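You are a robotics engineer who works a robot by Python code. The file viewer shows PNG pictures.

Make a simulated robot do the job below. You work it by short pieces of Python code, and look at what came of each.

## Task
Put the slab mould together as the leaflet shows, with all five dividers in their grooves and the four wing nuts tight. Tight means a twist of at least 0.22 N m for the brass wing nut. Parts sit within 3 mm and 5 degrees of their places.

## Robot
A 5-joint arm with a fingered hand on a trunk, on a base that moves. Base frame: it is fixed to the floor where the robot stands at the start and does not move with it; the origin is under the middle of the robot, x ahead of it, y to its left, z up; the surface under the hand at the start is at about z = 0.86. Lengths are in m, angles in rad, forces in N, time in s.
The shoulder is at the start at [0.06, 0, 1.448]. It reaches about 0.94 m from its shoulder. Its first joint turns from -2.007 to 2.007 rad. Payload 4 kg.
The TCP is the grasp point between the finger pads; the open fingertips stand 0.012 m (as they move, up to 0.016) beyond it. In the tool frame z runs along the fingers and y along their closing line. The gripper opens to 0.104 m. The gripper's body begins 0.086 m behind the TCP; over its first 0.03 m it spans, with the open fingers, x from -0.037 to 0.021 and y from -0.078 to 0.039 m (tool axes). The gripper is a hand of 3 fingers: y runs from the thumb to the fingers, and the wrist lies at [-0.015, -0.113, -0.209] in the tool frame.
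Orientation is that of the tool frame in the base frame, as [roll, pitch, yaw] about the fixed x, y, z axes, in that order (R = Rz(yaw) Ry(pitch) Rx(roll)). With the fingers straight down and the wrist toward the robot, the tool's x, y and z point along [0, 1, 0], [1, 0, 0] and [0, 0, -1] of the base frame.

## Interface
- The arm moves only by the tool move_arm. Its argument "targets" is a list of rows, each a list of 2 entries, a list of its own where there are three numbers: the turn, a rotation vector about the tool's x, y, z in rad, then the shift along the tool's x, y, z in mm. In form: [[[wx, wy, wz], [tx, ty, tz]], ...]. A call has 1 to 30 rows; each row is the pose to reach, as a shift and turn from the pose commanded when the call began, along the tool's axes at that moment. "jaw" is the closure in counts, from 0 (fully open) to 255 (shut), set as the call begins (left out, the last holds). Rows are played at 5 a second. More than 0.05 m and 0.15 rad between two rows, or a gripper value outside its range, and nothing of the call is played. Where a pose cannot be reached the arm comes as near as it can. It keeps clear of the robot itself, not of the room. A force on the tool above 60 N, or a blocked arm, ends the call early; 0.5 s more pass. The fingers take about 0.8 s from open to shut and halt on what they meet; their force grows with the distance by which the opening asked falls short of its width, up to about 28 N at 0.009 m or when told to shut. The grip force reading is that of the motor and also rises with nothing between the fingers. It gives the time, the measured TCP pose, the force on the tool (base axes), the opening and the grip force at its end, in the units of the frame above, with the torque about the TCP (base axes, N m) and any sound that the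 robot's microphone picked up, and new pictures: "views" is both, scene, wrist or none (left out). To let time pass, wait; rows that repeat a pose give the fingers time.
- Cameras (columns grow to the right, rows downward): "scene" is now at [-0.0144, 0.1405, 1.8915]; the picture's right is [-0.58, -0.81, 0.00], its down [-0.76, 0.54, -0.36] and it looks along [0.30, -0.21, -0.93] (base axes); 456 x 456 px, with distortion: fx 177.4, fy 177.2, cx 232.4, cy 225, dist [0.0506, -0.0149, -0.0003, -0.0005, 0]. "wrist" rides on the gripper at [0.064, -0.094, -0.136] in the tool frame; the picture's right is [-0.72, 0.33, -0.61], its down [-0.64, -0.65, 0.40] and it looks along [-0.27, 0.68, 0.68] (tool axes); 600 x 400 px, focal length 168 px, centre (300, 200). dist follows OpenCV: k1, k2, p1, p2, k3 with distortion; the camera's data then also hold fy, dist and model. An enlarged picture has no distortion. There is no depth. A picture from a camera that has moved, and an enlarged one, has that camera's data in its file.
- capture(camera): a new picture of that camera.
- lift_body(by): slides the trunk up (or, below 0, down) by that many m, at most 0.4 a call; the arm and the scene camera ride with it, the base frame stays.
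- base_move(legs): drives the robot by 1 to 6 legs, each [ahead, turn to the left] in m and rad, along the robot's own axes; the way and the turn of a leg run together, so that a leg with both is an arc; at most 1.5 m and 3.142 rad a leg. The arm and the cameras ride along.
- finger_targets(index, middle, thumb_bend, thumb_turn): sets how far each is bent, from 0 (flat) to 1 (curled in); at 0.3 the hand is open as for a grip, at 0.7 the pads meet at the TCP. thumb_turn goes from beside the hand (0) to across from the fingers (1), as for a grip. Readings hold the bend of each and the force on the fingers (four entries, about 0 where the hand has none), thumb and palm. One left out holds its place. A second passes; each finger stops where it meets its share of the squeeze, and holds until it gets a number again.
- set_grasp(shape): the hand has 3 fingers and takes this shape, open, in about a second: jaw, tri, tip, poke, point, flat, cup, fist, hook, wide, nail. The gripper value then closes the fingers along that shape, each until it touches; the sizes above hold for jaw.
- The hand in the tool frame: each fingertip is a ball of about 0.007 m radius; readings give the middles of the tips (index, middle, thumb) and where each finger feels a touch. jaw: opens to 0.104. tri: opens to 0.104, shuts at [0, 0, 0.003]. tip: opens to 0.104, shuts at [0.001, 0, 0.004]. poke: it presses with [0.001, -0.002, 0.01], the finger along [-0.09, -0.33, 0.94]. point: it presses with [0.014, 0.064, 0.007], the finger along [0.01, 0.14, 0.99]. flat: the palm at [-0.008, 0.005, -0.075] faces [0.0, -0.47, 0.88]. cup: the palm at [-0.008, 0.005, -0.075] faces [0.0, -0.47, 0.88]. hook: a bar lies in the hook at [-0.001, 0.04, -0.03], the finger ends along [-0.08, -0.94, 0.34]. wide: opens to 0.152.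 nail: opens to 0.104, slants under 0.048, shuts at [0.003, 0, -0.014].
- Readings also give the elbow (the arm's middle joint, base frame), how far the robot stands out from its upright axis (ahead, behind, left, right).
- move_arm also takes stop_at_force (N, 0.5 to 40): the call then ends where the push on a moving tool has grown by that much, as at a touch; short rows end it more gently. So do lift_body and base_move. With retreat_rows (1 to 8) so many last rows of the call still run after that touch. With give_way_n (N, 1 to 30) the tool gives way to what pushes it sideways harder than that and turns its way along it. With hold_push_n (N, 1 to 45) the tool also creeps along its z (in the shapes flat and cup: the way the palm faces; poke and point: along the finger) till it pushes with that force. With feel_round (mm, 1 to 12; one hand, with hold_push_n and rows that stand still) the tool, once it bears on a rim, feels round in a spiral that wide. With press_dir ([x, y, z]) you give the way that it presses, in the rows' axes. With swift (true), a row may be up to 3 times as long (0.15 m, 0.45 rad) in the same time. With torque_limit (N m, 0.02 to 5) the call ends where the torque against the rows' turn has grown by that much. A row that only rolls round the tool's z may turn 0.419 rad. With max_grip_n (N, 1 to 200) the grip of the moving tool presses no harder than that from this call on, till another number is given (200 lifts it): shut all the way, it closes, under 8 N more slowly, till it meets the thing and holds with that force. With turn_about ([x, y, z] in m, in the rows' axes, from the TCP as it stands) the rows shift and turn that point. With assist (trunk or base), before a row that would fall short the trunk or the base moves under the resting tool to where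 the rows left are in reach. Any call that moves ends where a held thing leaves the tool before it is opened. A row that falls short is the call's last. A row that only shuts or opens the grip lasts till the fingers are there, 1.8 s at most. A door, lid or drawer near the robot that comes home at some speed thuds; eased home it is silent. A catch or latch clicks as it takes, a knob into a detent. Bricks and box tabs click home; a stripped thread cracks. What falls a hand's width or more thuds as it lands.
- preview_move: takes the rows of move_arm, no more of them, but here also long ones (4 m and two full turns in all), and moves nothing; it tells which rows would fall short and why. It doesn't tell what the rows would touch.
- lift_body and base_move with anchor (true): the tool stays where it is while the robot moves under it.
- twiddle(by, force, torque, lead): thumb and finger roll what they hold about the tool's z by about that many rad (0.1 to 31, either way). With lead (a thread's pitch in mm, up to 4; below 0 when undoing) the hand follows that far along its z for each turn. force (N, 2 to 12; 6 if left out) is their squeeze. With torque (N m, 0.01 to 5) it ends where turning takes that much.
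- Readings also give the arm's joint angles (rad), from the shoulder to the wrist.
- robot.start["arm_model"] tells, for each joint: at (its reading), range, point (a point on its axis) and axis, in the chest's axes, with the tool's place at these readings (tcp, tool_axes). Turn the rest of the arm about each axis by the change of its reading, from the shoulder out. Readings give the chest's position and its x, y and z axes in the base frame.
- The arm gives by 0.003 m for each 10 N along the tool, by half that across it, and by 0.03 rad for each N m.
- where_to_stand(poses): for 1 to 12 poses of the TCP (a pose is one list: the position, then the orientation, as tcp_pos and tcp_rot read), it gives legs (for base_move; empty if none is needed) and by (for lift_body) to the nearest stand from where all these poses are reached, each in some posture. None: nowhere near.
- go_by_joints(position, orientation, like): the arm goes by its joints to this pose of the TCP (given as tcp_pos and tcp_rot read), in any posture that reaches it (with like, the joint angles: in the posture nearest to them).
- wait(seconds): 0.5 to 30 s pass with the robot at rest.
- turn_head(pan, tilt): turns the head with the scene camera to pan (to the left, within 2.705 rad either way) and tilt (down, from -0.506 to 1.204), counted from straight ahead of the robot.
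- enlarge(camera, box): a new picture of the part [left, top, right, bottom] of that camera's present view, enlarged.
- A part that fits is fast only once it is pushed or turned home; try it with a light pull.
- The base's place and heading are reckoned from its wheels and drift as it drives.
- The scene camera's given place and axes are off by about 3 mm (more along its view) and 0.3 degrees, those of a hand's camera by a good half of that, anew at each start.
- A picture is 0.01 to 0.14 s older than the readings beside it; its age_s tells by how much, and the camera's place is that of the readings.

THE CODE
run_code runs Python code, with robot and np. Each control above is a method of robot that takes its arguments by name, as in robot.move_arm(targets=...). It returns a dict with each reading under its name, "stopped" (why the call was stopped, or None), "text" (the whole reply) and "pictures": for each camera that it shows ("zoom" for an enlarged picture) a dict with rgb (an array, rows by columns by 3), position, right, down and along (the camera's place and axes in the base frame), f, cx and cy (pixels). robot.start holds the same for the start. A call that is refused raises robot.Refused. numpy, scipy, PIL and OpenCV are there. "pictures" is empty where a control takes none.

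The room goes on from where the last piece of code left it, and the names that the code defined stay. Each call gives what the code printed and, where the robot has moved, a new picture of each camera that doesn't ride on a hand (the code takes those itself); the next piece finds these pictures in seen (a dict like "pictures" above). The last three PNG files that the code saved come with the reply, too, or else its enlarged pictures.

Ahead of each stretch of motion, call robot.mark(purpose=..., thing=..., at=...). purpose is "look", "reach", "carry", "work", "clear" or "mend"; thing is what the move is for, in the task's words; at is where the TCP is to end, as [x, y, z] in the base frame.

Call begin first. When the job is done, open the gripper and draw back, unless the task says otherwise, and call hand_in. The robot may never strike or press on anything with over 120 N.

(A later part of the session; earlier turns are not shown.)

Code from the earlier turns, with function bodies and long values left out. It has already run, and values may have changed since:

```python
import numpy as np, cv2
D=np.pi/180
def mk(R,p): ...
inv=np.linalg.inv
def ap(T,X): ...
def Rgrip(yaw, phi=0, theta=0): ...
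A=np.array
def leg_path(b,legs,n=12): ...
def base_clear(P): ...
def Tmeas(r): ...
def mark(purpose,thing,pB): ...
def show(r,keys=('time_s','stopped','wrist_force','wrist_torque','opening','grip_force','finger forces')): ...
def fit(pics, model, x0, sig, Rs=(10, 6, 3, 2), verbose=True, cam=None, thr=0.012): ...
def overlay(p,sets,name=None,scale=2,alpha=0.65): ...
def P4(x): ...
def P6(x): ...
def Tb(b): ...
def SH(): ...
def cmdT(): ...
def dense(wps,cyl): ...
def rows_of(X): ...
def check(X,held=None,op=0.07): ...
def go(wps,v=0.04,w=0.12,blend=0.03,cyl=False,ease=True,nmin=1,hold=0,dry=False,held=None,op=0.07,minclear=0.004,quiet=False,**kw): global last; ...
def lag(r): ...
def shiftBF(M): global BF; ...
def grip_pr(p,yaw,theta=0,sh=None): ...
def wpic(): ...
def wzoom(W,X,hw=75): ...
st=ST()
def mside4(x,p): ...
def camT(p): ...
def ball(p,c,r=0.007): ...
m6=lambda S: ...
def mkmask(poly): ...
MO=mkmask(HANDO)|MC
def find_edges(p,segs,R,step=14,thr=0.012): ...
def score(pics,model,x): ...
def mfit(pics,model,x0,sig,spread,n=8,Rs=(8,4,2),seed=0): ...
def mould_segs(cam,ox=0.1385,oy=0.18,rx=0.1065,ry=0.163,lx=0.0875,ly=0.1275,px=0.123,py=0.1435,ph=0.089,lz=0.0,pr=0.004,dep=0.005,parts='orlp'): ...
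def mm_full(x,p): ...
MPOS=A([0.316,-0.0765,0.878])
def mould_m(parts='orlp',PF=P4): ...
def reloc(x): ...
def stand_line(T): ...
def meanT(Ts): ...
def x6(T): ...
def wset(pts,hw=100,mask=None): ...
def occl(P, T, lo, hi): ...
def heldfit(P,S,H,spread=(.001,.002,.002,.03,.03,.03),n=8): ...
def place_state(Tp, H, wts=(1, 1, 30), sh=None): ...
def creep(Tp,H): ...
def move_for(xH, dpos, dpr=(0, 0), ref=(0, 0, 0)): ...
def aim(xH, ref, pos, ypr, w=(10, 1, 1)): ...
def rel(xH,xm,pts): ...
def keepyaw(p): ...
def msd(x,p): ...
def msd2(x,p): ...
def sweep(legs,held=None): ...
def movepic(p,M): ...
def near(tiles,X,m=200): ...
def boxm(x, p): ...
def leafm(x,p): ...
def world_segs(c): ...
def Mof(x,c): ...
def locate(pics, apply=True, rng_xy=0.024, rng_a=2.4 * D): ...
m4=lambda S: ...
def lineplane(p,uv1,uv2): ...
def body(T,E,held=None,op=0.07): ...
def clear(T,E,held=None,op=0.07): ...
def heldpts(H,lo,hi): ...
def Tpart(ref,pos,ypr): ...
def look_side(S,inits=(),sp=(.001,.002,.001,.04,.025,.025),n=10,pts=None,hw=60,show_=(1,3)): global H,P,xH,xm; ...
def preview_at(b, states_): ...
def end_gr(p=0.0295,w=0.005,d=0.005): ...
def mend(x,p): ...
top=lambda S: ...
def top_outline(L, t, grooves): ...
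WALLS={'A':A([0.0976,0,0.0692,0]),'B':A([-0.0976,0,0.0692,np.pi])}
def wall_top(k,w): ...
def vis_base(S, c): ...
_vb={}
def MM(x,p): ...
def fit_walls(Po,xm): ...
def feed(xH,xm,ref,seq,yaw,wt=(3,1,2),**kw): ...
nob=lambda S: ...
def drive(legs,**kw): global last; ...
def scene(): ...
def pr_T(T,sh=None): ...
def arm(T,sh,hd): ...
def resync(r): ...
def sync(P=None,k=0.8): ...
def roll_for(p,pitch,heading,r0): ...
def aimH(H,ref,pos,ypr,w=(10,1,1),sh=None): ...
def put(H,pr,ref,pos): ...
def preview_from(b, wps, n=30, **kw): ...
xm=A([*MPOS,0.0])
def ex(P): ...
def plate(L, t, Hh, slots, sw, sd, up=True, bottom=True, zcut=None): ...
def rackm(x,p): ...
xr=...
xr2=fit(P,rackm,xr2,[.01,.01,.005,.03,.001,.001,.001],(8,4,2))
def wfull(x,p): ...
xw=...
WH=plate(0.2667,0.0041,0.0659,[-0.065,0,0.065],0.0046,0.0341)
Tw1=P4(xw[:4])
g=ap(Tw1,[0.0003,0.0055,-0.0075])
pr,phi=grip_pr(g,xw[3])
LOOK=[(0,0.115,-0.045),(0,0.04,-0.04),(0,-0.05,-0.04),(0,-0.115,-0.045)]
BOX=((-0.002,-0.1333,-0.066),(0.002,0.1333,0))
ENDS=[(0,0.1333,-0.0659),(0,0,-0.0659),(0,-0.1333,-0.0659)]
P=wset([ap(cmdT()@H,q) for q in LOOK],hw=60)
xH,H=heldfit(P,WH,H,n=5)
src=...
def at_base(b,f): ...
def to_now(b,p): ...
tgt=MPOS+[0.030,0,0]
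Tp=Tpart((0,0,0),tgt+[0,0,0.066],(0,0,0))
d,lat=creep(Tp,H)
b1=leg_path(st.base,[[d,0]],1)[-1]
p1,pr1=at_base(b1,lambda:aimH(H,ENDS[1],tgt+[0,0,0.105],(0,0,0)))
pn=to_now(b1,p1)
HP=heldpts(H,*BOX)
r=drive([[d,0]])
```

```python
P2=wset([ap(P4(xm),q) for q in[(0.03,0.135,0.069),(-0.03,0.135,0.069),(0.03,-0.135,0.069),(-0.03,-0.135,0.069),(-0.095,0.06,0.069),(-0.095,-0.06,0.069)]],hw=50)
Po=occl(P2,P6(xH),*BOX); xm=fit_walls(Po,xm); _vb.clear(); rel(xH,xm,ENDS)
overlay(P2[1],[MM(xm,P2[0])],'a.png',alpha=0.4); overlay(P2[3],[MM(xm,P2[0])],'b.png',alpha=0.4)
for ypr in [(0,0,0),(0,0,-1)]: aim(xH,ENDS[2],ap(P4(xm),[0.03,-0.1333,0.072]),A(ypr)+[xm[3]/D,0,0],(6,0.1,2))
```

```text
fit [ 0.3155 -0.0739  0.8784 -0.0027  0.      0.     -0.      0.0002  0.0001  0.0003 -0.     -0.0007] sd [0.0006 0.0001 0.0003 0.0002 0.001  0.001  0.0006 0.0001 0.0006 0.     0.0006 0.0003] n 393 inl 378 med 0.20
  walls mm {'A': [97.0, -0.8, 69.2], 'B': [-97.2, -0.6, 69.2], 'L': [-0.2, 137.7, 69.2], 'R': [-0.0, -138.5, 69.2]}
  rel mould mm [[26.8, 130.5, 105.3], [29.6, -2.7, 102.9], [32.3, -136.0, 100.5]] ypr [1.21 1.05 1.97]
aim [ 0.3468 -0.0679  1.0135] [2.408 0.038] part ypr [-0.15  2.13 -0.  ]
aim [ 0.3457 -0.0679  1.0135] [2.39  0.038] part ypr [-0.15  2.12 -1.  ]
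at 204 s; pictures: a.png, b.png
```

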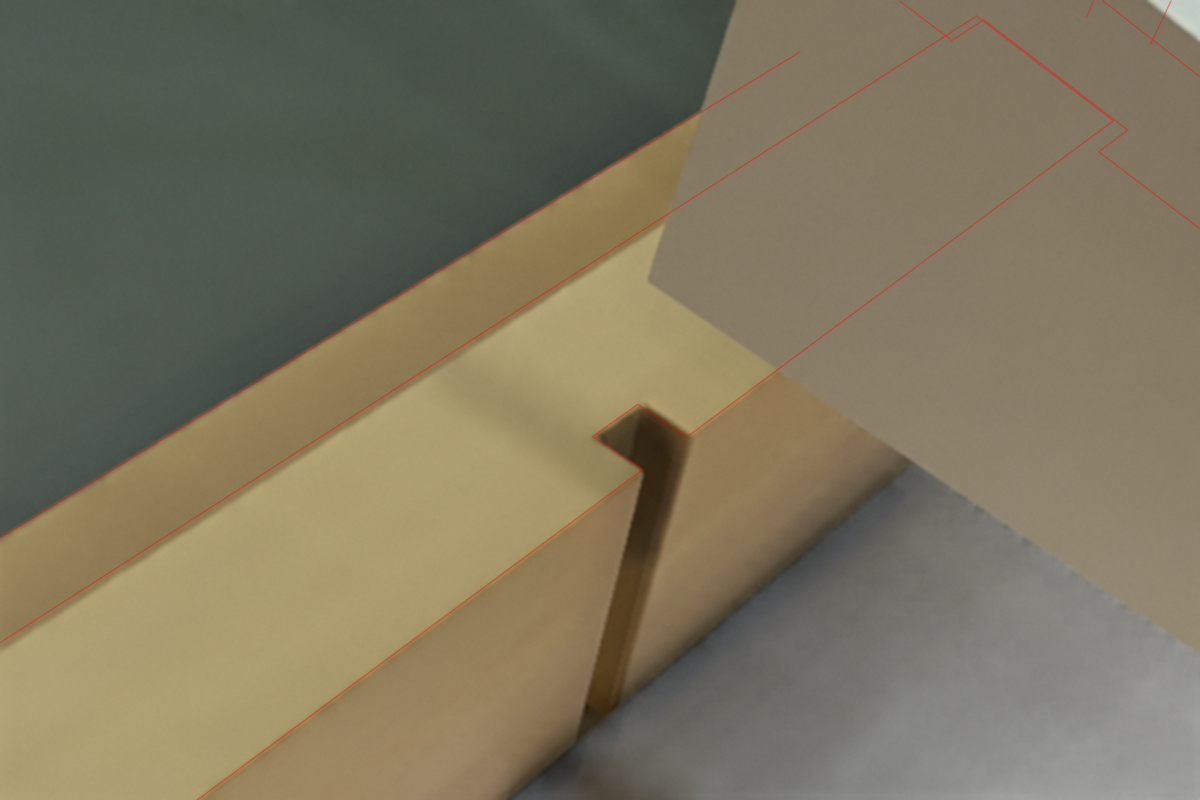

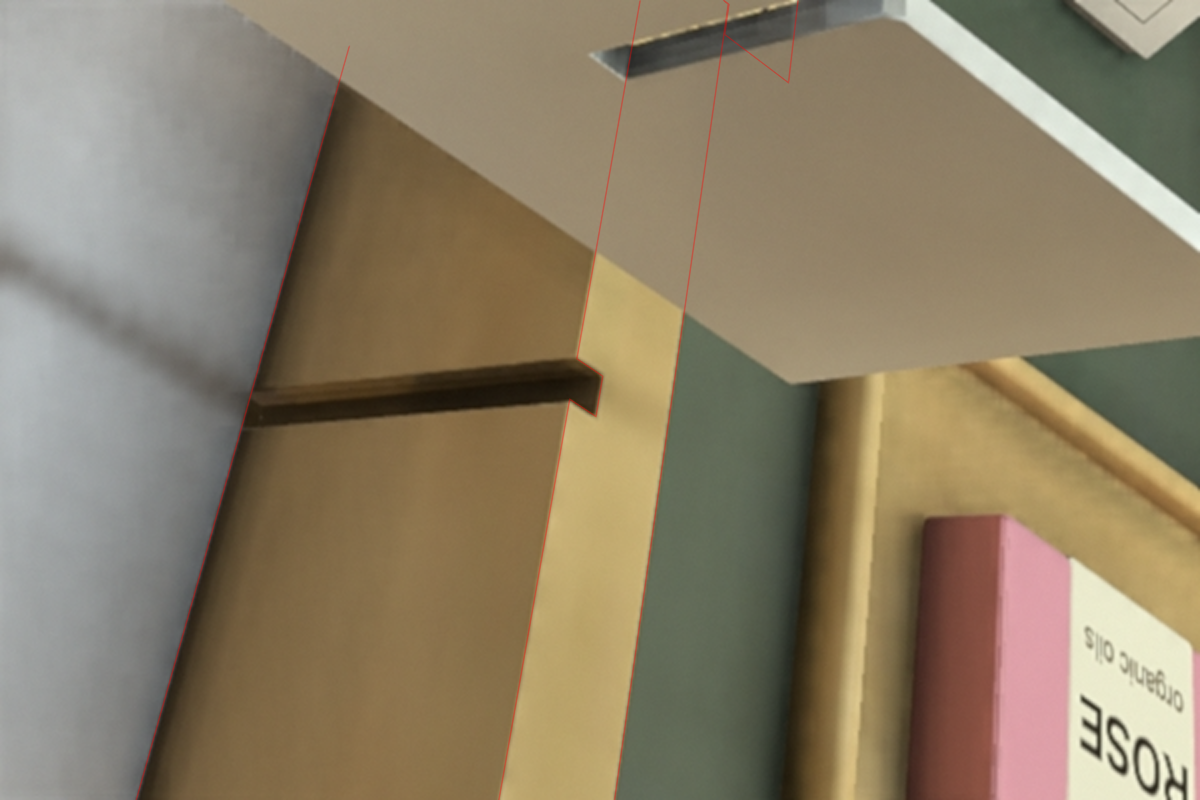

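```python
r=feed(xH,xm,ENDS[2],[(30.0,-133.0,74.0,0,-0.7)],-0.3,wt=(6,0.1,2),v=0.01,w=0.03,op=0.004)
look_side(WH,show_=(1,4),n=4)
```

```text
ypr [-0.5  2.4 -0.7]
rows 3 Lmax 0.428 qmin [ 1.37  1.05  2.04 -0.74  0.02] qmax [ 1.37  1.1   2.05 -0.67  0.04] {}
tcp [ 0.3468 -0.0686  1.0146] rpy [ 1.79 -6.05 -2.77] base [-0.1585 -0.1376] 77.81 chest z 1.4479 {'time_s': 205.0, 'stopped': None, 'wrist_force': [-0.1, 0.3, -0.9], 'wrist_torque': [0.03, 0.03, 0.03], 'opening': 0.0, 'grip_force': 12.0, 'finger forces': [7.4, 3.7, 0.0, 0.1, 11.2, 0.1]}
   touch : [[0.0054, 0.0004, 0.0044], [-0.0119, 0.0003, 0.0026], [0.0005, -0.0036, 0.003]]
   joints allow a turn about the tool's z of : [0.0, 0.0]
  meas-cmd mm [ 0.1 -0.8 -1.5] deg [ 0.03 -0.33  0.01] q [ 1.37   1.108  2.035 -0.754  0.045]
fit [ 0.3463 -0.0757  1.0238 -0.0079  0.0414 -0.0104] sd [0.0001 0.     0.0001 0.0004 0.0005 0.0007] n 420 inl 373 med 0.19
  in-hand change mm [ 0.1  0.1 -0.1] deg [-0.03  0.17 -0.04]
fit [ 0.3166 -0.0733  0.8784 -0.0006] sd [0.0001 0.     0.0001 0.0006] n 198 inl 181 med 0.28
  rel mould mm [[31.4, 133.5, 85.1], [30.5, 0.3, 79.6], [29.5, -132.9, 74.1]] ypr [-0.42  2.37 -0.59]
at 205 s; pictures: scene, a.png, b.png
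```

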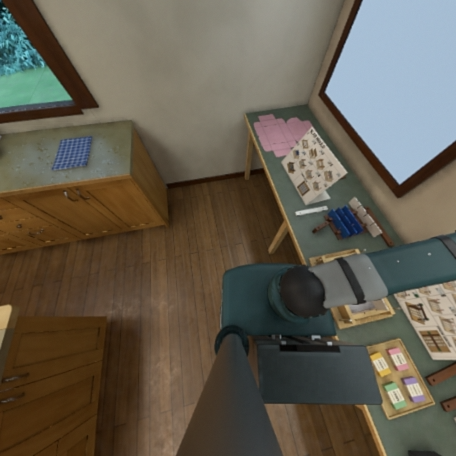

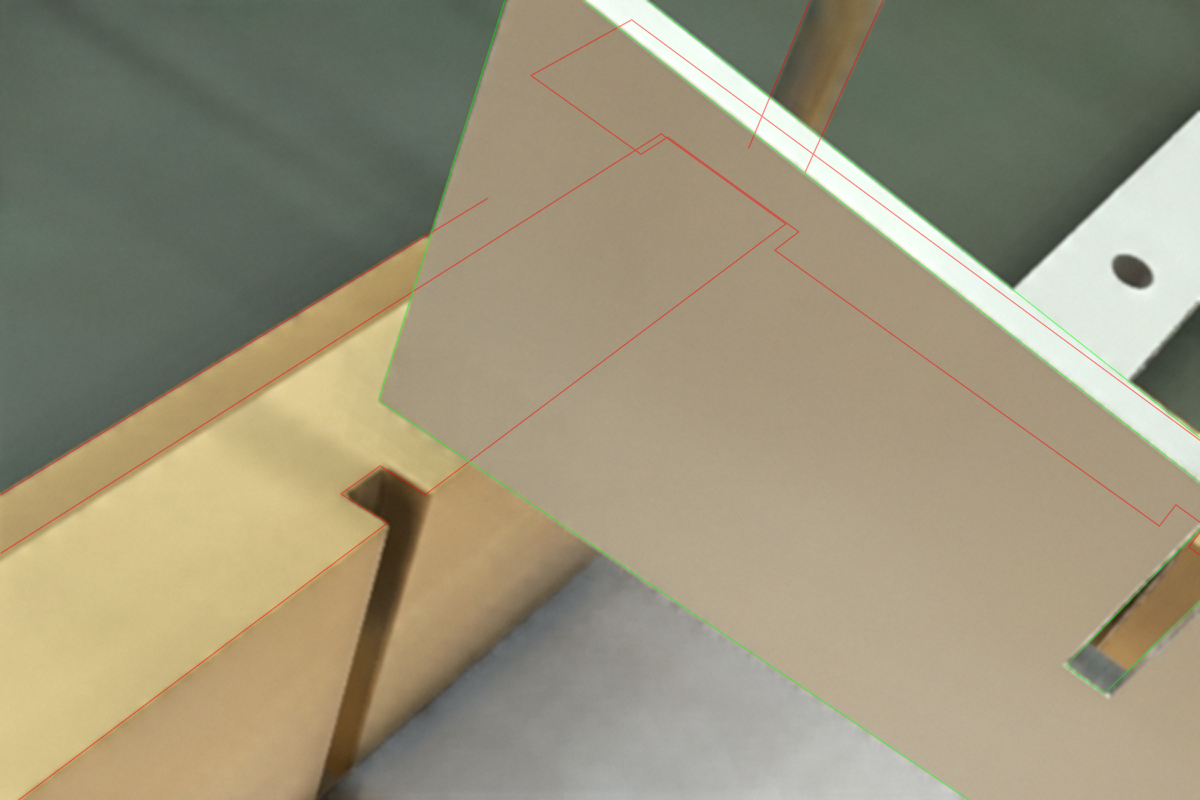

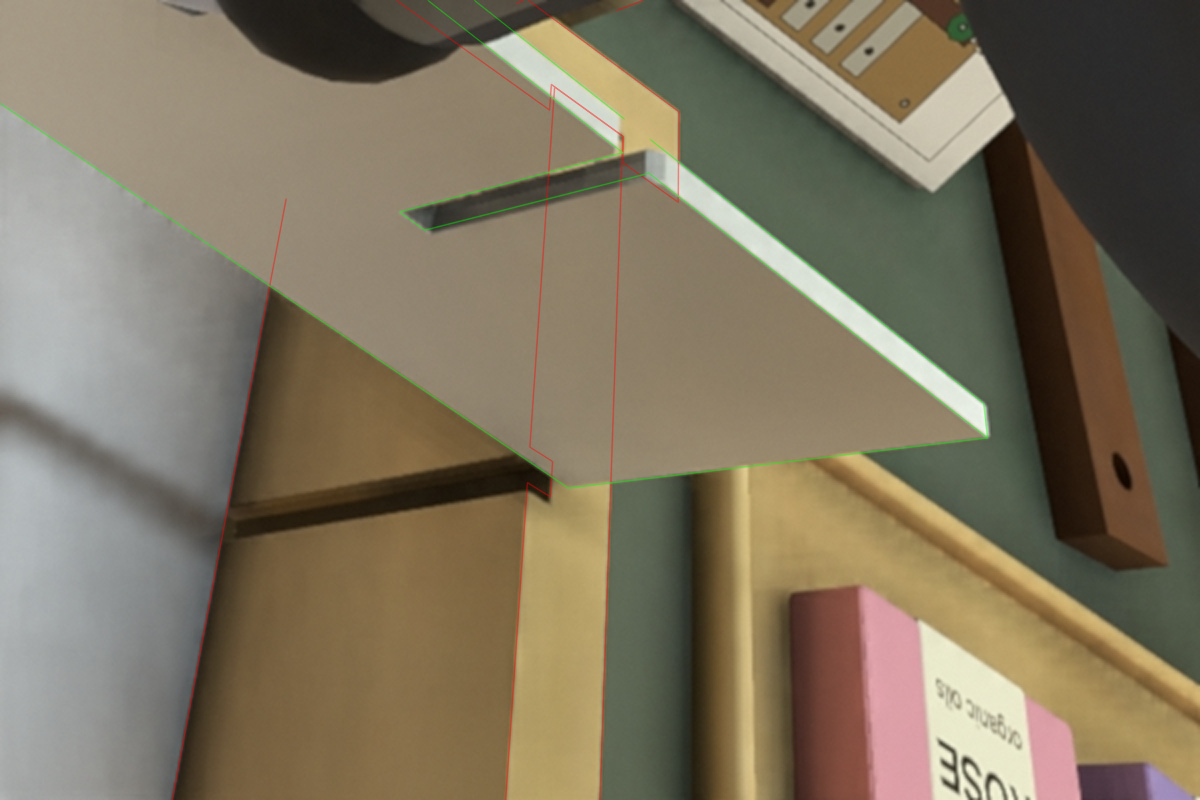

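```python
src='''
def groove_segs(k,y,gw=0.005,depth=0.06):
    # one groove of wall k at the wall's own y: outline at the top, lips down the inner face (mould frame)
    x=-0.009; S=[[[x,y-0.022,0],[x,y-gw/2,0]],[[x,y+gw/2,0],[x,y+0.022,0]],[[x+0.005,y-gw/2,0],[x+0.005,y+gw/2,0]]]
    for e in(-1,1): S+=[[[x,y+e*gw/2,0],[x+0.005,y+e*gw/2,0]],[[x,y+e*gw/2,0],[x,y+e*gw/2,-depth]]]
    return ap(P4(WALLS[k]),A(S,float))
def grooves(spec,hw=40,lips=True,names='ab'):
    # where the given grooves are seen, in the mould frame xm (mm): the middle of each groove's bottom edge at the top
    out=[]; cs=[ap(P4(WALLS[k]),[-0.004,y,0]) for k,y in spec]
    Q=wset([ap(P4(xm),c-[0,0,0.012]) for c in cs],hw=hw); Qo=occl(Q,P6(xH),*BOX)
    for i,((k,y),c) in enumerate(zip(spec,cs)):
        S=groove_segs(k,y,depth=0.04); 
        if not (lips if isinstance(lips,bool) else lips[i]): S=S[[0,1,2,3,5]]
        m=lambda x,p:ap(P4(xm),S+[x[0],x[1],0]); x=fit([Qo[i+1]],m,[0,0],[.002,.002],(7,4,3),verbose=False); out.append((c+[x[0],x[1],0])*1000)
        if i<len(names): overlay(Q[i+1],[m(x,0),ap(P6(xH),PART)],names[i]+'.png',alpha=0.35)
    print('  grooves',A(out).round(1).tolist()); return A(out)
'''
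exec(src); open('lib16.py','w').write(src)
PART=WH
G=grooves([('L',-0.03),('R',0.03)])
```

```text
grooves [[29.9, 133.6, 69.2], [28.9, -134.5, 69.2]]
at 205 s; pictures: a.png, b.png
```

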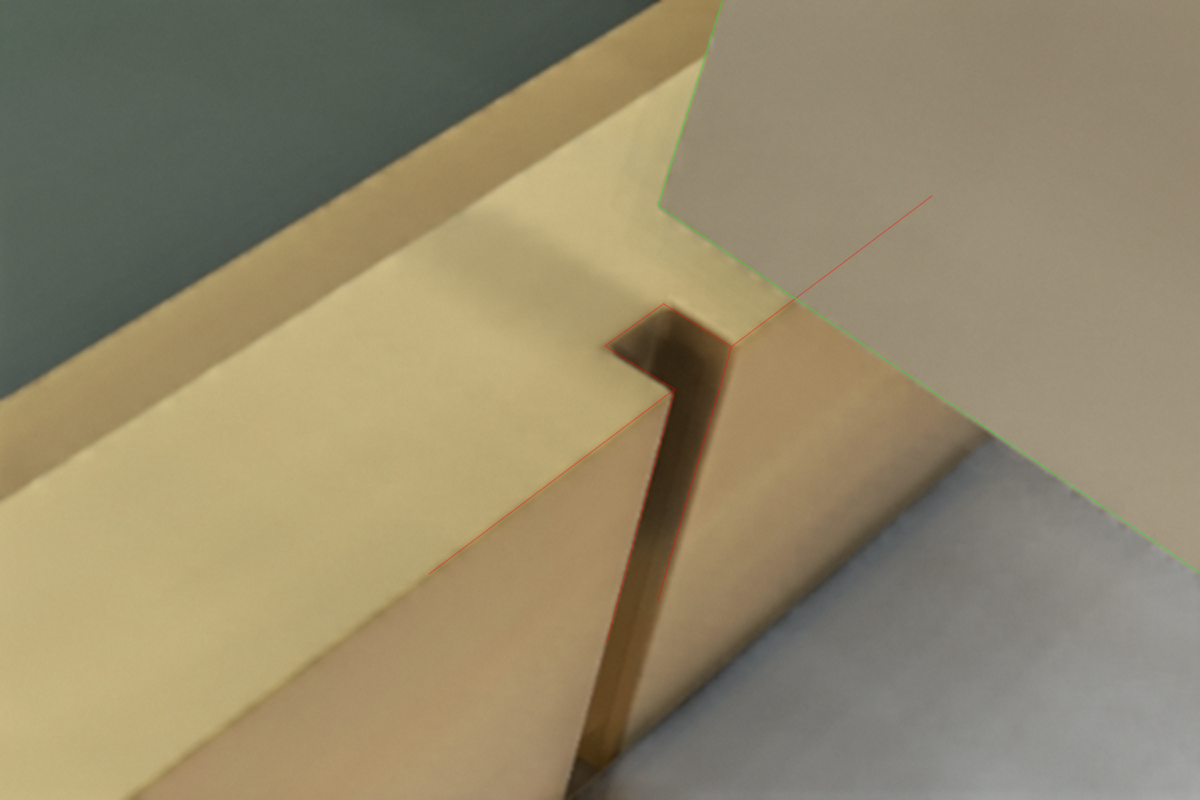

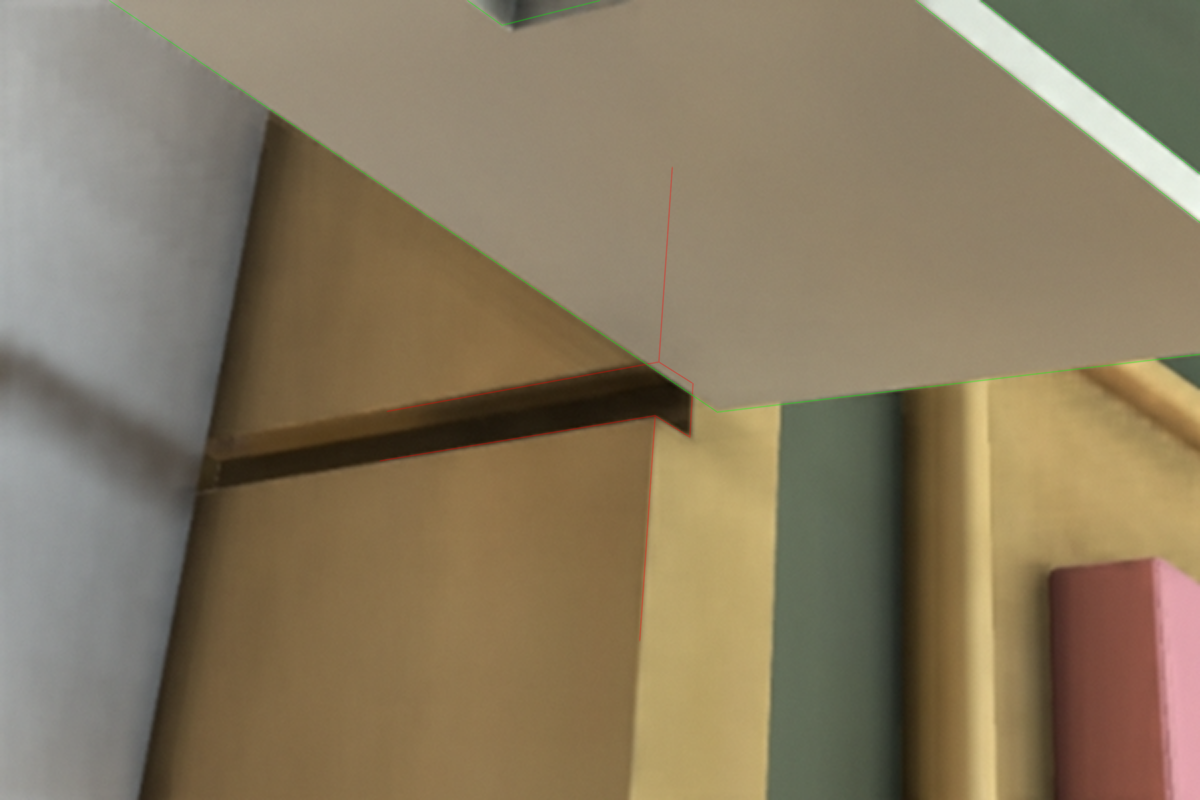

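```python
r=feed(xH,xm,ENDS[2],[(28.9,-132.8,71.5,0,-0.5),(28.9,-132.8,63,0,-0.5)],-0.25,wt=(6,0.1,2),v=0.003,w=0.02,op=0.004,stop_at_force=4)
look_side(WH,show_=(),n=4); G=grooves([('L',-0.03),('R',0.03)])
```

```text
ypr [-0.3  2.2 -0.5]   ypr [-0.3  2.2 -0.5]
rows 4 Lmax 0.434 qmin [ 1.37  1.11  2.01 -0.75  0.04] qmax [ 1.37  1.14  2.03 -0.75  0.04] {}
tcp [ 0.345  -0.0669  1.0036] rpy [ 1.73 -6.05 -2.59] base [-0.1585 -0.1376] 77.81 chest z 1.4478 {'time_s': 206.1, 'stopped': None, 'wrist_force': [-0.4, 1.1, -1.3], 'wrist_torque': [0.01, 0.02, 0.03], 'opening': 0.0, 'grip_force': 12.4, 'finger forces': [7.5, 3.7, 0.0, 0.1, 11.2, 0.0]}
   touch : [[0.0061, 0.0, 0.0042], [-0.0117, 0.0008, 0.0029], [-0.0002, -0.0045, 0.0028]]
   joints allow a turn about the tool's z of : [0.0, 0.0]
  meas-cmd mm [-0.8  0.8 -1.1] deg [ 0.09 -0.42  0.01] q [ 1.368  1.143  2.012 -0.766  0.045]
fit [ 0.3439 -0.0746  1.0131 -0.0047  0.0417 -0.0111] sd [0.0001 0.     0.0001 0.0004 0.0005 0.0007] n 426 inl 387 med 0.16
  in-hand change mm [-0.1 -0.   0.1] deg [ 0.01 -0.03 -0.01]
fit [ 0.3159 -0.0728  0.8785 -0.0017] sd [0.0001 0.     0.0001 0.0005] n 247 inl 209 med 0.24
  rel mould mm [[29.1, 134.1, 74.3], [28.7, 0.9, 68.8], [28.4, -132.3, 63.2]] ypr [-0.17  2.39 -0.64]
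  grooves [[29.0, 133.8, 69.2], [28.5, -134.5, 69.2]]
at 206 s; pictures: scene, a.png, b.png
```

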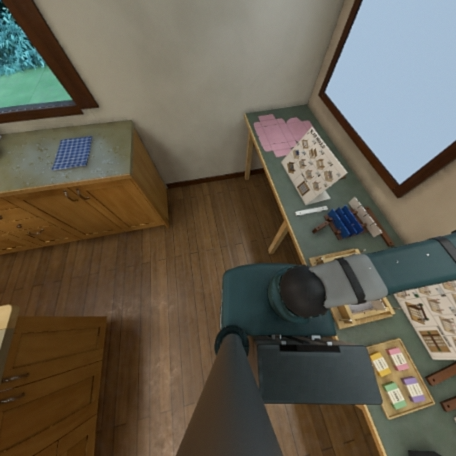

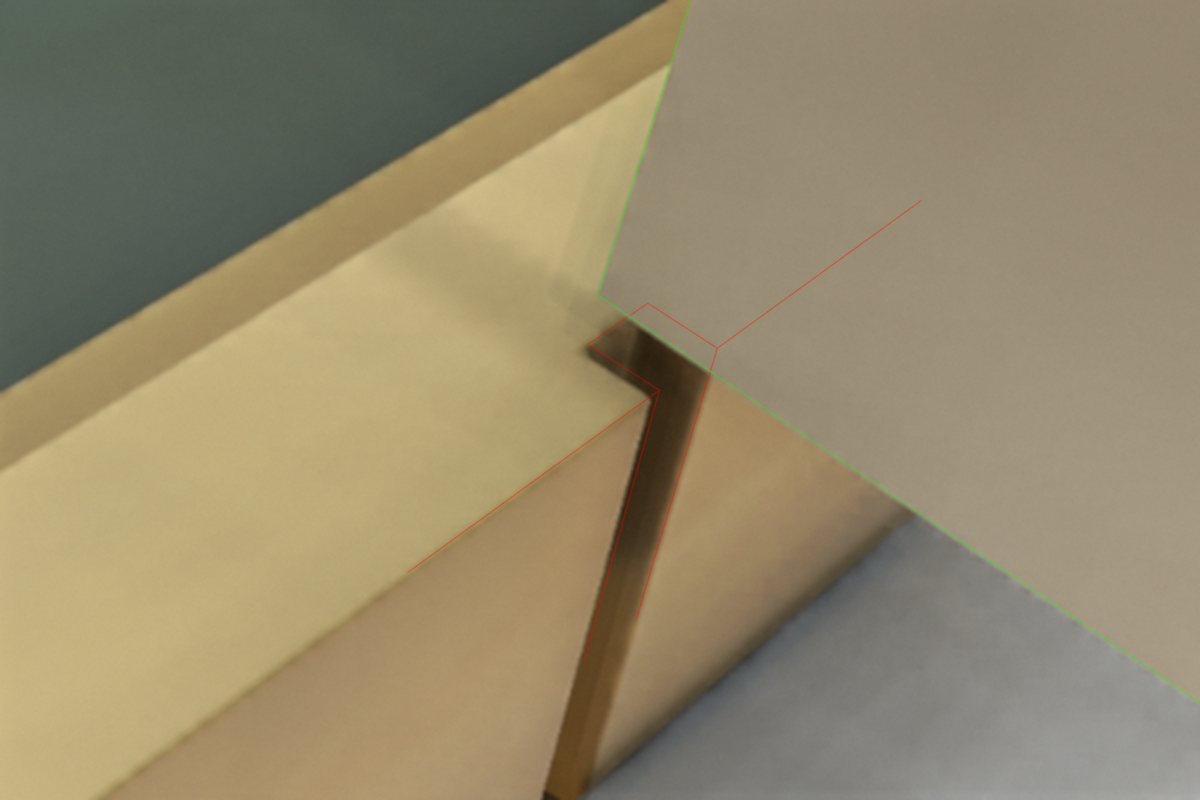

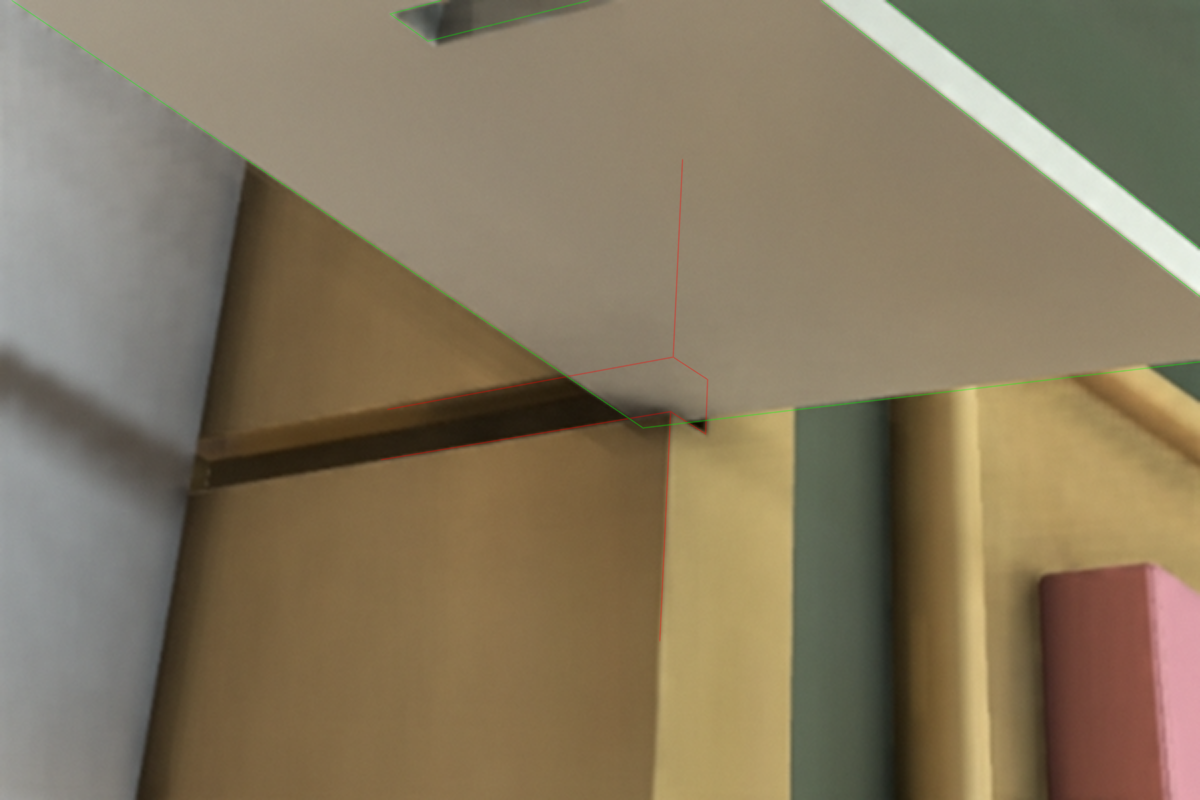

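```python
r=feed(xH,xm,ENDS[0],[(28.6,132.4,72.0,0,-0.3),(28.6,132.4,60,0,0)],-0.03,wt=(6,0.1,2),v=0.003,w=0.02,op=0.004,stop_at_force=4)
look_side(WH,show_=(),n=4); G=grooves([('L',-0.03),('R',0.03)])
```

```text
ypr [-0.1  2.1 -0.3]   ypr [-0.1  2.1 -0. ]
rows 5 Lmax 0.443 qmin [ 1.37  1.14  1.98 -0.75  0.03] qmax [ 1.37  1.17  2.01 -0.75  0.03] {}
tcp [ 0.3469 -0.0691  0.9903] rpy [ 1.55 -5.59 -2.39] base [-0.1586 -0.1372] 77.83 chest z 1.4479 {'time_s': 207.5, 'stopped': None, 'wrist_force': [2.5, 2.0, -0.3], 'wrist_torque': [-0.02, -0.03, -0.03], 'opening': 0.0002, 'grip_force': 11.8, 'finger forces': [8.1, 4.0, 0.0, 0.1, 11.8, 0.1]}
   touch : [[0.0047, 0.0004, 0.0045], [-0.0122, 0.0015, 0.0032], [0.0012, -0.0037, 0.003]]
   joints allow a turn about the tool's z of : [0.0, 0.0]
  meas-cmd mm [ 0.7  0.1 -0.6] deg [ 0.19 -0.6   0.05] q [ 1.372  1.18   1.981 -0.759  0.038]
fit [ 0.345  -0.0776  1.0007 -0.011   0.0285 -0.013 ] sd [0.0001 0.     0.0001 0.0005 0.0007 0.0007] n 422 inl 374 med 0.21
  in-hand change mm [-0.3  0.   0.6] deg [-0.55 -0.76 -0.27]
fit [ 0.3158 -0.0735  0.8801 -0.0071] sd [0.0001 0.     0.0001 0.0005] n 277 inl 227 med 0.30
  rel mould mm [[30.5, 131.2, 58.6], [30.1, -2.1, 54.8], [29.6, -135.3, 51.0]] ypr [-0.22  1.63 -0.74]
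  grooves [[28.7, 132.2, 69.2], [29.1, -134.5, 69.2]]
at 208 s; pictures: scene, a.png, b.png
```

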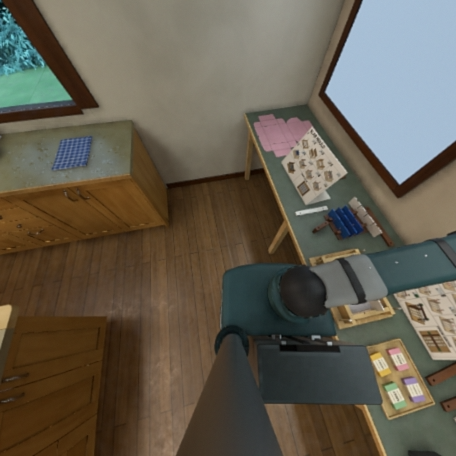

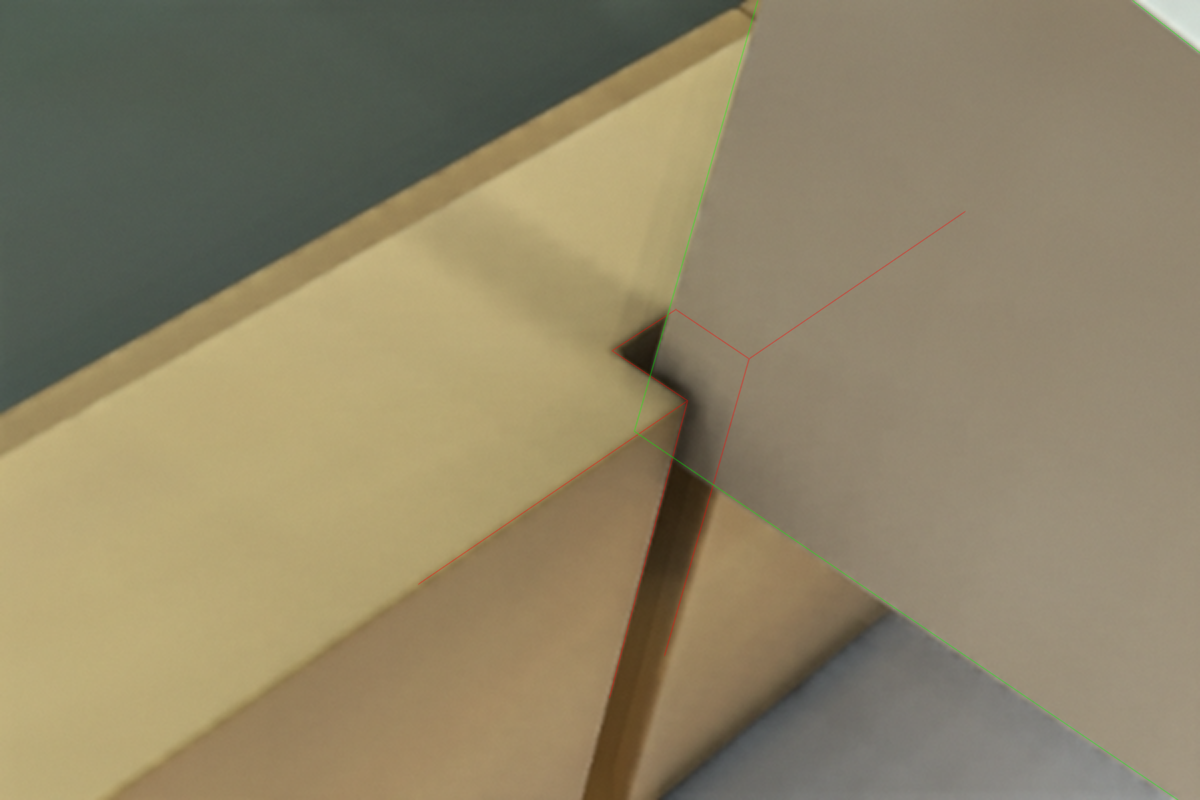

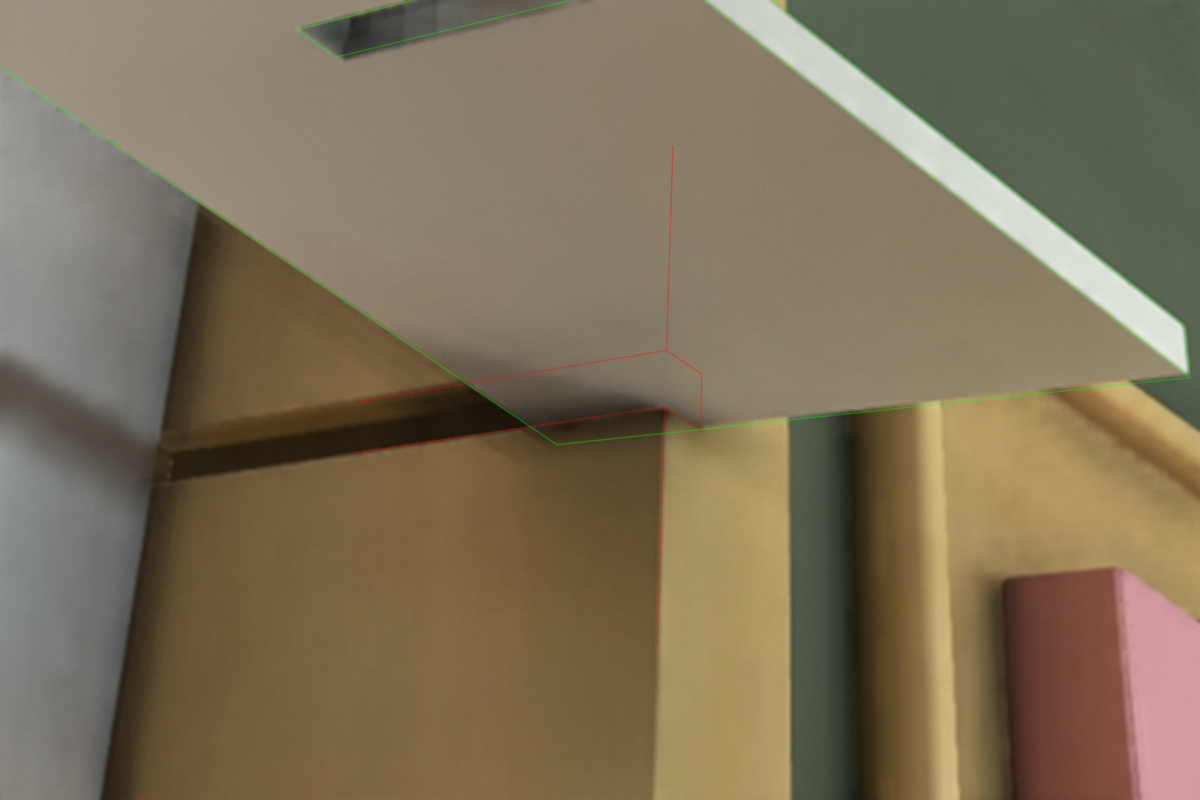

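```python
p0=st.p.copy(); mark('work','white divider',p0+[0,0.003,-0.056])
r=go([(p0+[-0.0003,0.0012,-0.008],None),(p0+[-0.0003,0.0028,-0.040],None),(p0+[-0.0003,0.003,-0.0585],None)],v=0.005,blend=0,ease=False,op=0.004,stop_at_force=6)
WT=plate(0.2667,0.0041,0.0659,[-0.065,0,0.065],0.0046,0.0341,True,True,-0.002)
look_side(WT,show_=(0,1,4),n=3)
```

```text
rows 12 Lmax 0.480 qmin [ 1.37  1.19  1.84 -0.78  0.03] qmax [ 1.37  1.35  1.97 -0.75  0.03] {}
tcp [ 0.3469 -0.0674  0.9343] rpy [ 1.61 -5.36 -2.39] base [-0.1586 -0.1393] 77.82 chest z 1.4478 {'time_s': 210.7, 'stopped': "stopped in row 12: the force on the tool changed by as much as was asked; the commanded pose now lies on the row's line, as far along as the tool got", 'wrist_force': [1.0, -0.8, 0.8], 'wrist_torque': [-0.04, -0.01, 0.04], 'opening': 0.0001, 'grip_force': 11.9, 'finger forces': [7.7, 4.5, 0.0, 0.1, 11.5, 0.0]}
   touch : [[0.006, -0.0002, 0.004], [-0.0121, 0.0004, 0.0029], [0.0006, -0.0025, 0.0031]]
   joints allow a turn about the tool's z of : [0.0, 0.0]
   stopped in row 12 : the force on the tool changed by as much as was asked; the commanded pose now lies on the row's line, as far along as the tool got
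  meas-cmd mm [0. 0. 0.] deg [ 0.12 -0.    0.03] q [ 1.367  1.342  1.848 -0.791  0.042]
fit [ 0.3446 -0.0731  0.9457  0.0006  0.0018 -0.0067] sd [0.0001 0.     0.0001 0.001  0.0013 0.0009] n 379 inl 353 med 0.12
  in-hand change mm [-0.5  0.6  1. ] deg [-1.65  0.34  0.27]
fit [ 0.3155 -0.0727  0.8787  0.0009] sd [0.0001 0.     0.     0.0011] n 187 inl 173 med 0.23
  rel mould mm [[29.6, 133.0, 1.4], [29.5, -0.3, 1.1], [29.5, -133.6, 0.9]] ypr [-0.02  0.1  -0.38]
at 211 s; pictures: scene, a.png, b.png, c.png
```

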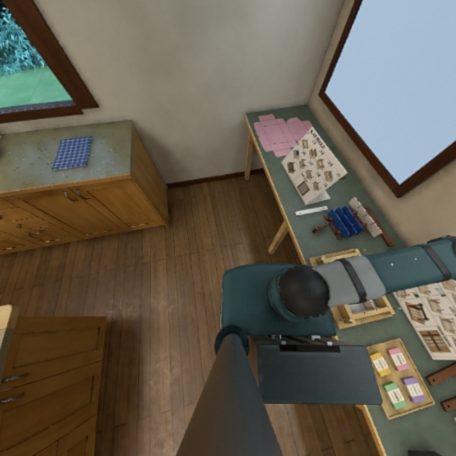

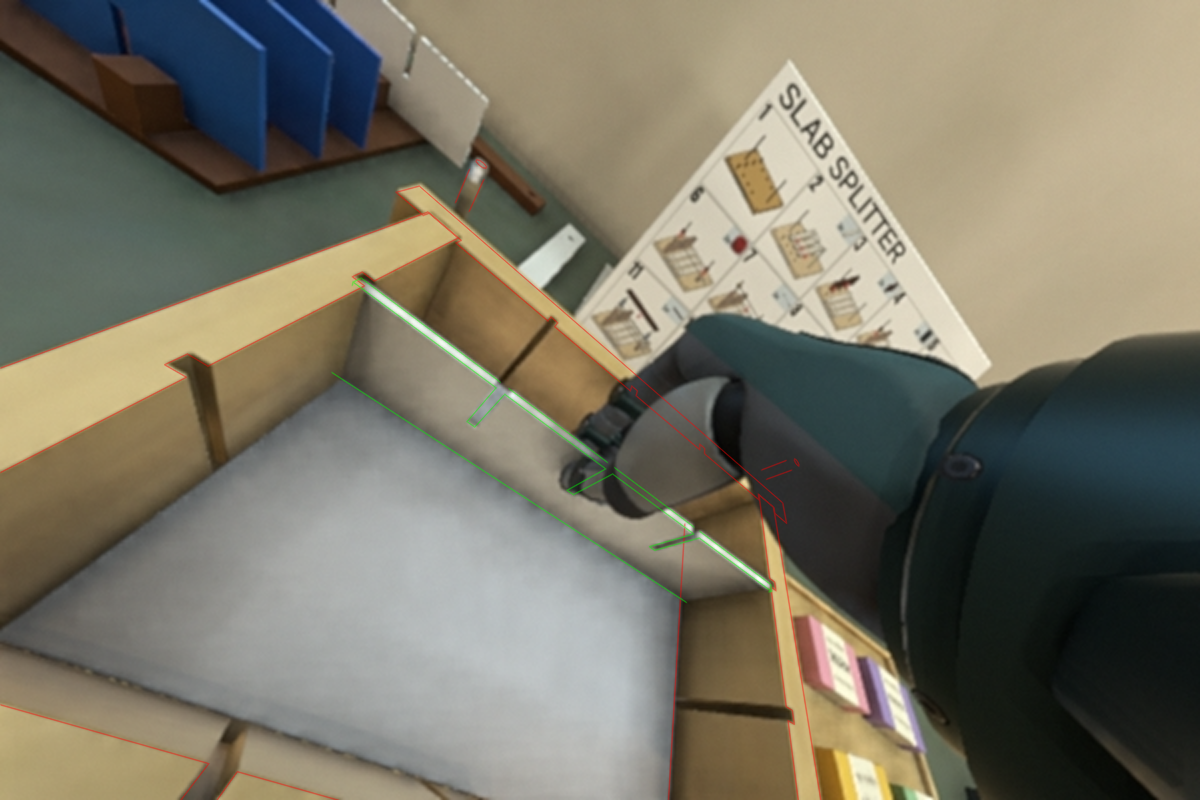

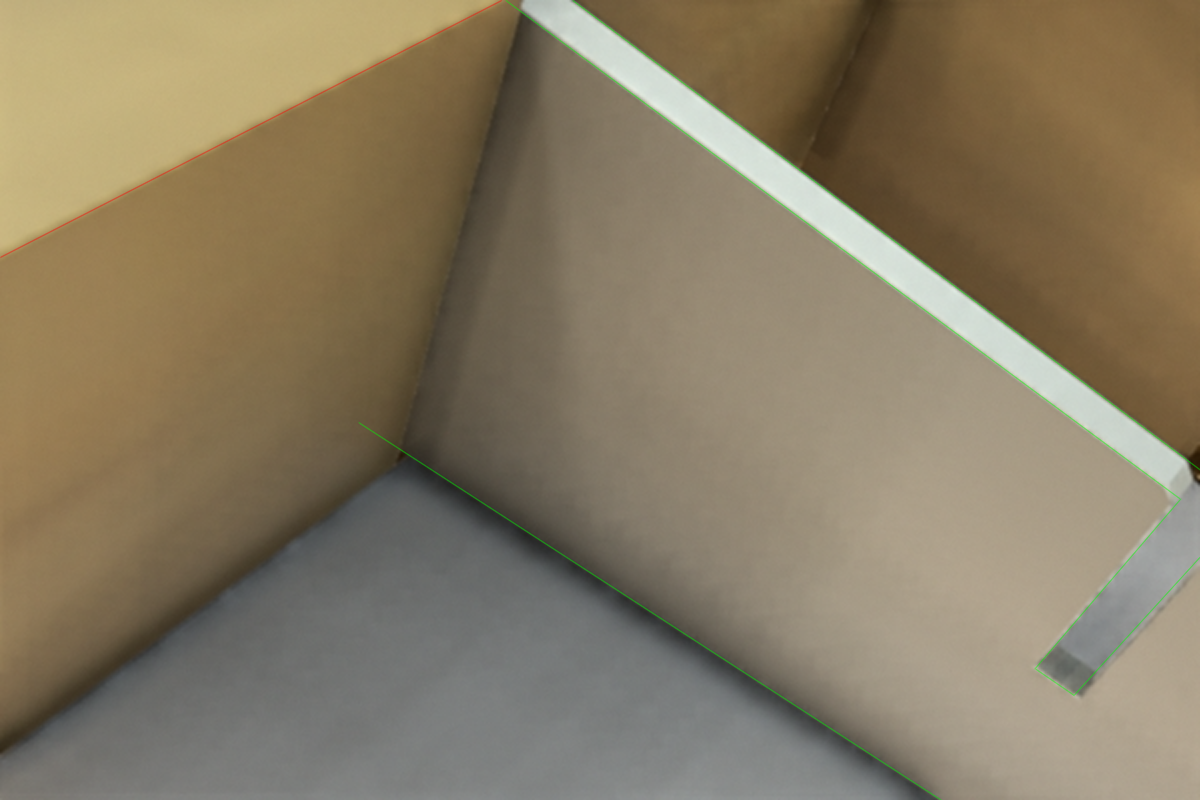

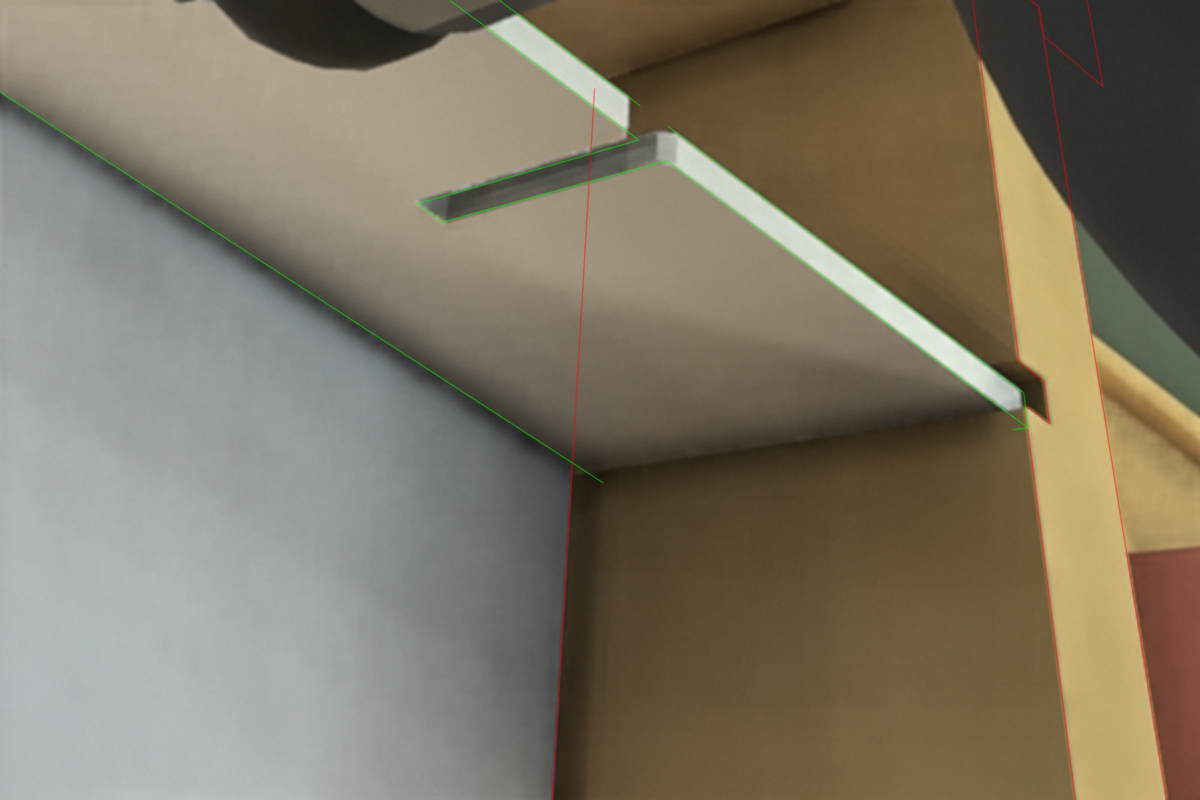

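```python
sync(P,0.5); M=reloc(xm); xm=A([*MPOS,0.0])
RK=P4(A([0.5607,0.2795,0.9397,0.0699])); Tw2=RK@mk(np.eye(3),[0.045,0,0])
g=ap(Tw2,[0,0.0055,0.036]); Tg=mk(Rgrip(0.0699),g); d,lat=creep(Tg,np.eye(4)); b1=leg_path(st.base,[[d,0]],1)[-1]; print(d,b1,base_clear(A([b1])))
pr1,phi=at_base(b1,lambda:grip_pr(g,0.0699)); pn=to_now(b1,g); print(pn,pr1)
mark('clear','white divider',st.p+[0,0,0.07])
r=go([(st.p,None)],nmin=2,jaw=206,quiet=True)
mark('reach','white divider',g-[0,0,0.043])
r=go([(st.p+[0,0,0.075],None),(A([pn[0]-0.05,pn[1]-0.01,1.01]),pr1),(pn,pr1)],v=0.04,blend=0.025,op=0.02)
assert sweep([[d,0]])>0.01
r=drive([[d,0]])
P=wset([ap(Tw2,q) for q in[(0,0.12,-0.02),(0,0.05,-0.02),(0,-0.05,-0.02),(0,-0.12,-0.02)]],hw=60,mask=MO)
xw=mfit(P[:1],m4(WH),x6(Tw2)[:4],[.01,.01,.002,.02],[.003,.003,.001,.005],n=8); xw=fit(P,m4(WH),xw,[.01,.01,.005,.02],(6,3,2))
overlay(P[0],[ap(P4(xw),WH)],'a.png',alpha=0.4);
```

```text
sync mm [0.1 0.6 0.9]
0.313923727679689 [-0.0914  0.1665  1.3572] (array([0.0538]), array([0.1168]))
[ 0.5387 -0.0187  0.9757] [2.4959 0.    ]
rows 9 Lmax 0.631 qmin [ 1.29  1.13  1.1  -0.78  0.  ] qmax [ 1.37  1.44  1.98 -0.04  0.04] {'splitter leaflet': 0.023}
tcp [ 0.5371 -0.0161  0.977 ] rpy [-0.17  0.26  4.41] base [-0.1579 -0.1427] 77.76 chest z 1.4479 {'time_s': 214.2, 'stopped': None, 'wrist_force': [-0.1, -0.1, -0.5], 'wrist_torque': [0.01, 0.0, -0.02], 'opening': 0.0195, 'grip_force': 0.0, 'finger forces': [0.0, 0.0, 0.0, 0.0, 0.1, 0.0]}
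   joints allow a turn about the tool's z of : [0.0, 0.0]
  meas-cmd mm [-1.6  2.5  1.3] deg [-0.19  0.25  0.4 ] q [ 1.283  1.435  1.105 -0.04  -0.002]
sweep {'mould leaflet': 0.113, 'splitter leaflet': 0.011, 'mailer leaflet': 0.584, 'wall': 0.101, 'frame': 0.101} hand ends [0.605 0.288 0.976]
  odometry minus plan mm [1.2 0. ] deg -0.12
tcp [0.6036 0.2885 0.9746] rpy [-0.17  0.15  4.24] base [-0.0914  0.1665] 77.76 chest z 1.4478 {'time_s': 216.1, 'stopped': None, 'wrist_force': [0.7, -0.1, -1.1], 'opening': 0.0195, 'grip_force': 0.0}
scores [31, 31, 30, 30, 30, 30, 30, 29]
fit [0.6028 0.2807 0.9412 0.0713] sd [0.0006 0.0006 0.0012 0.0032] n 37 inl 37 med 0.18
fit [0.603  0.2808 0.941  0.0728] sd [0.0001 0.0001 0.0001 0.0002] n 386 inl 369 med 0.12
at 216 s; pictures: scene, a.png
```

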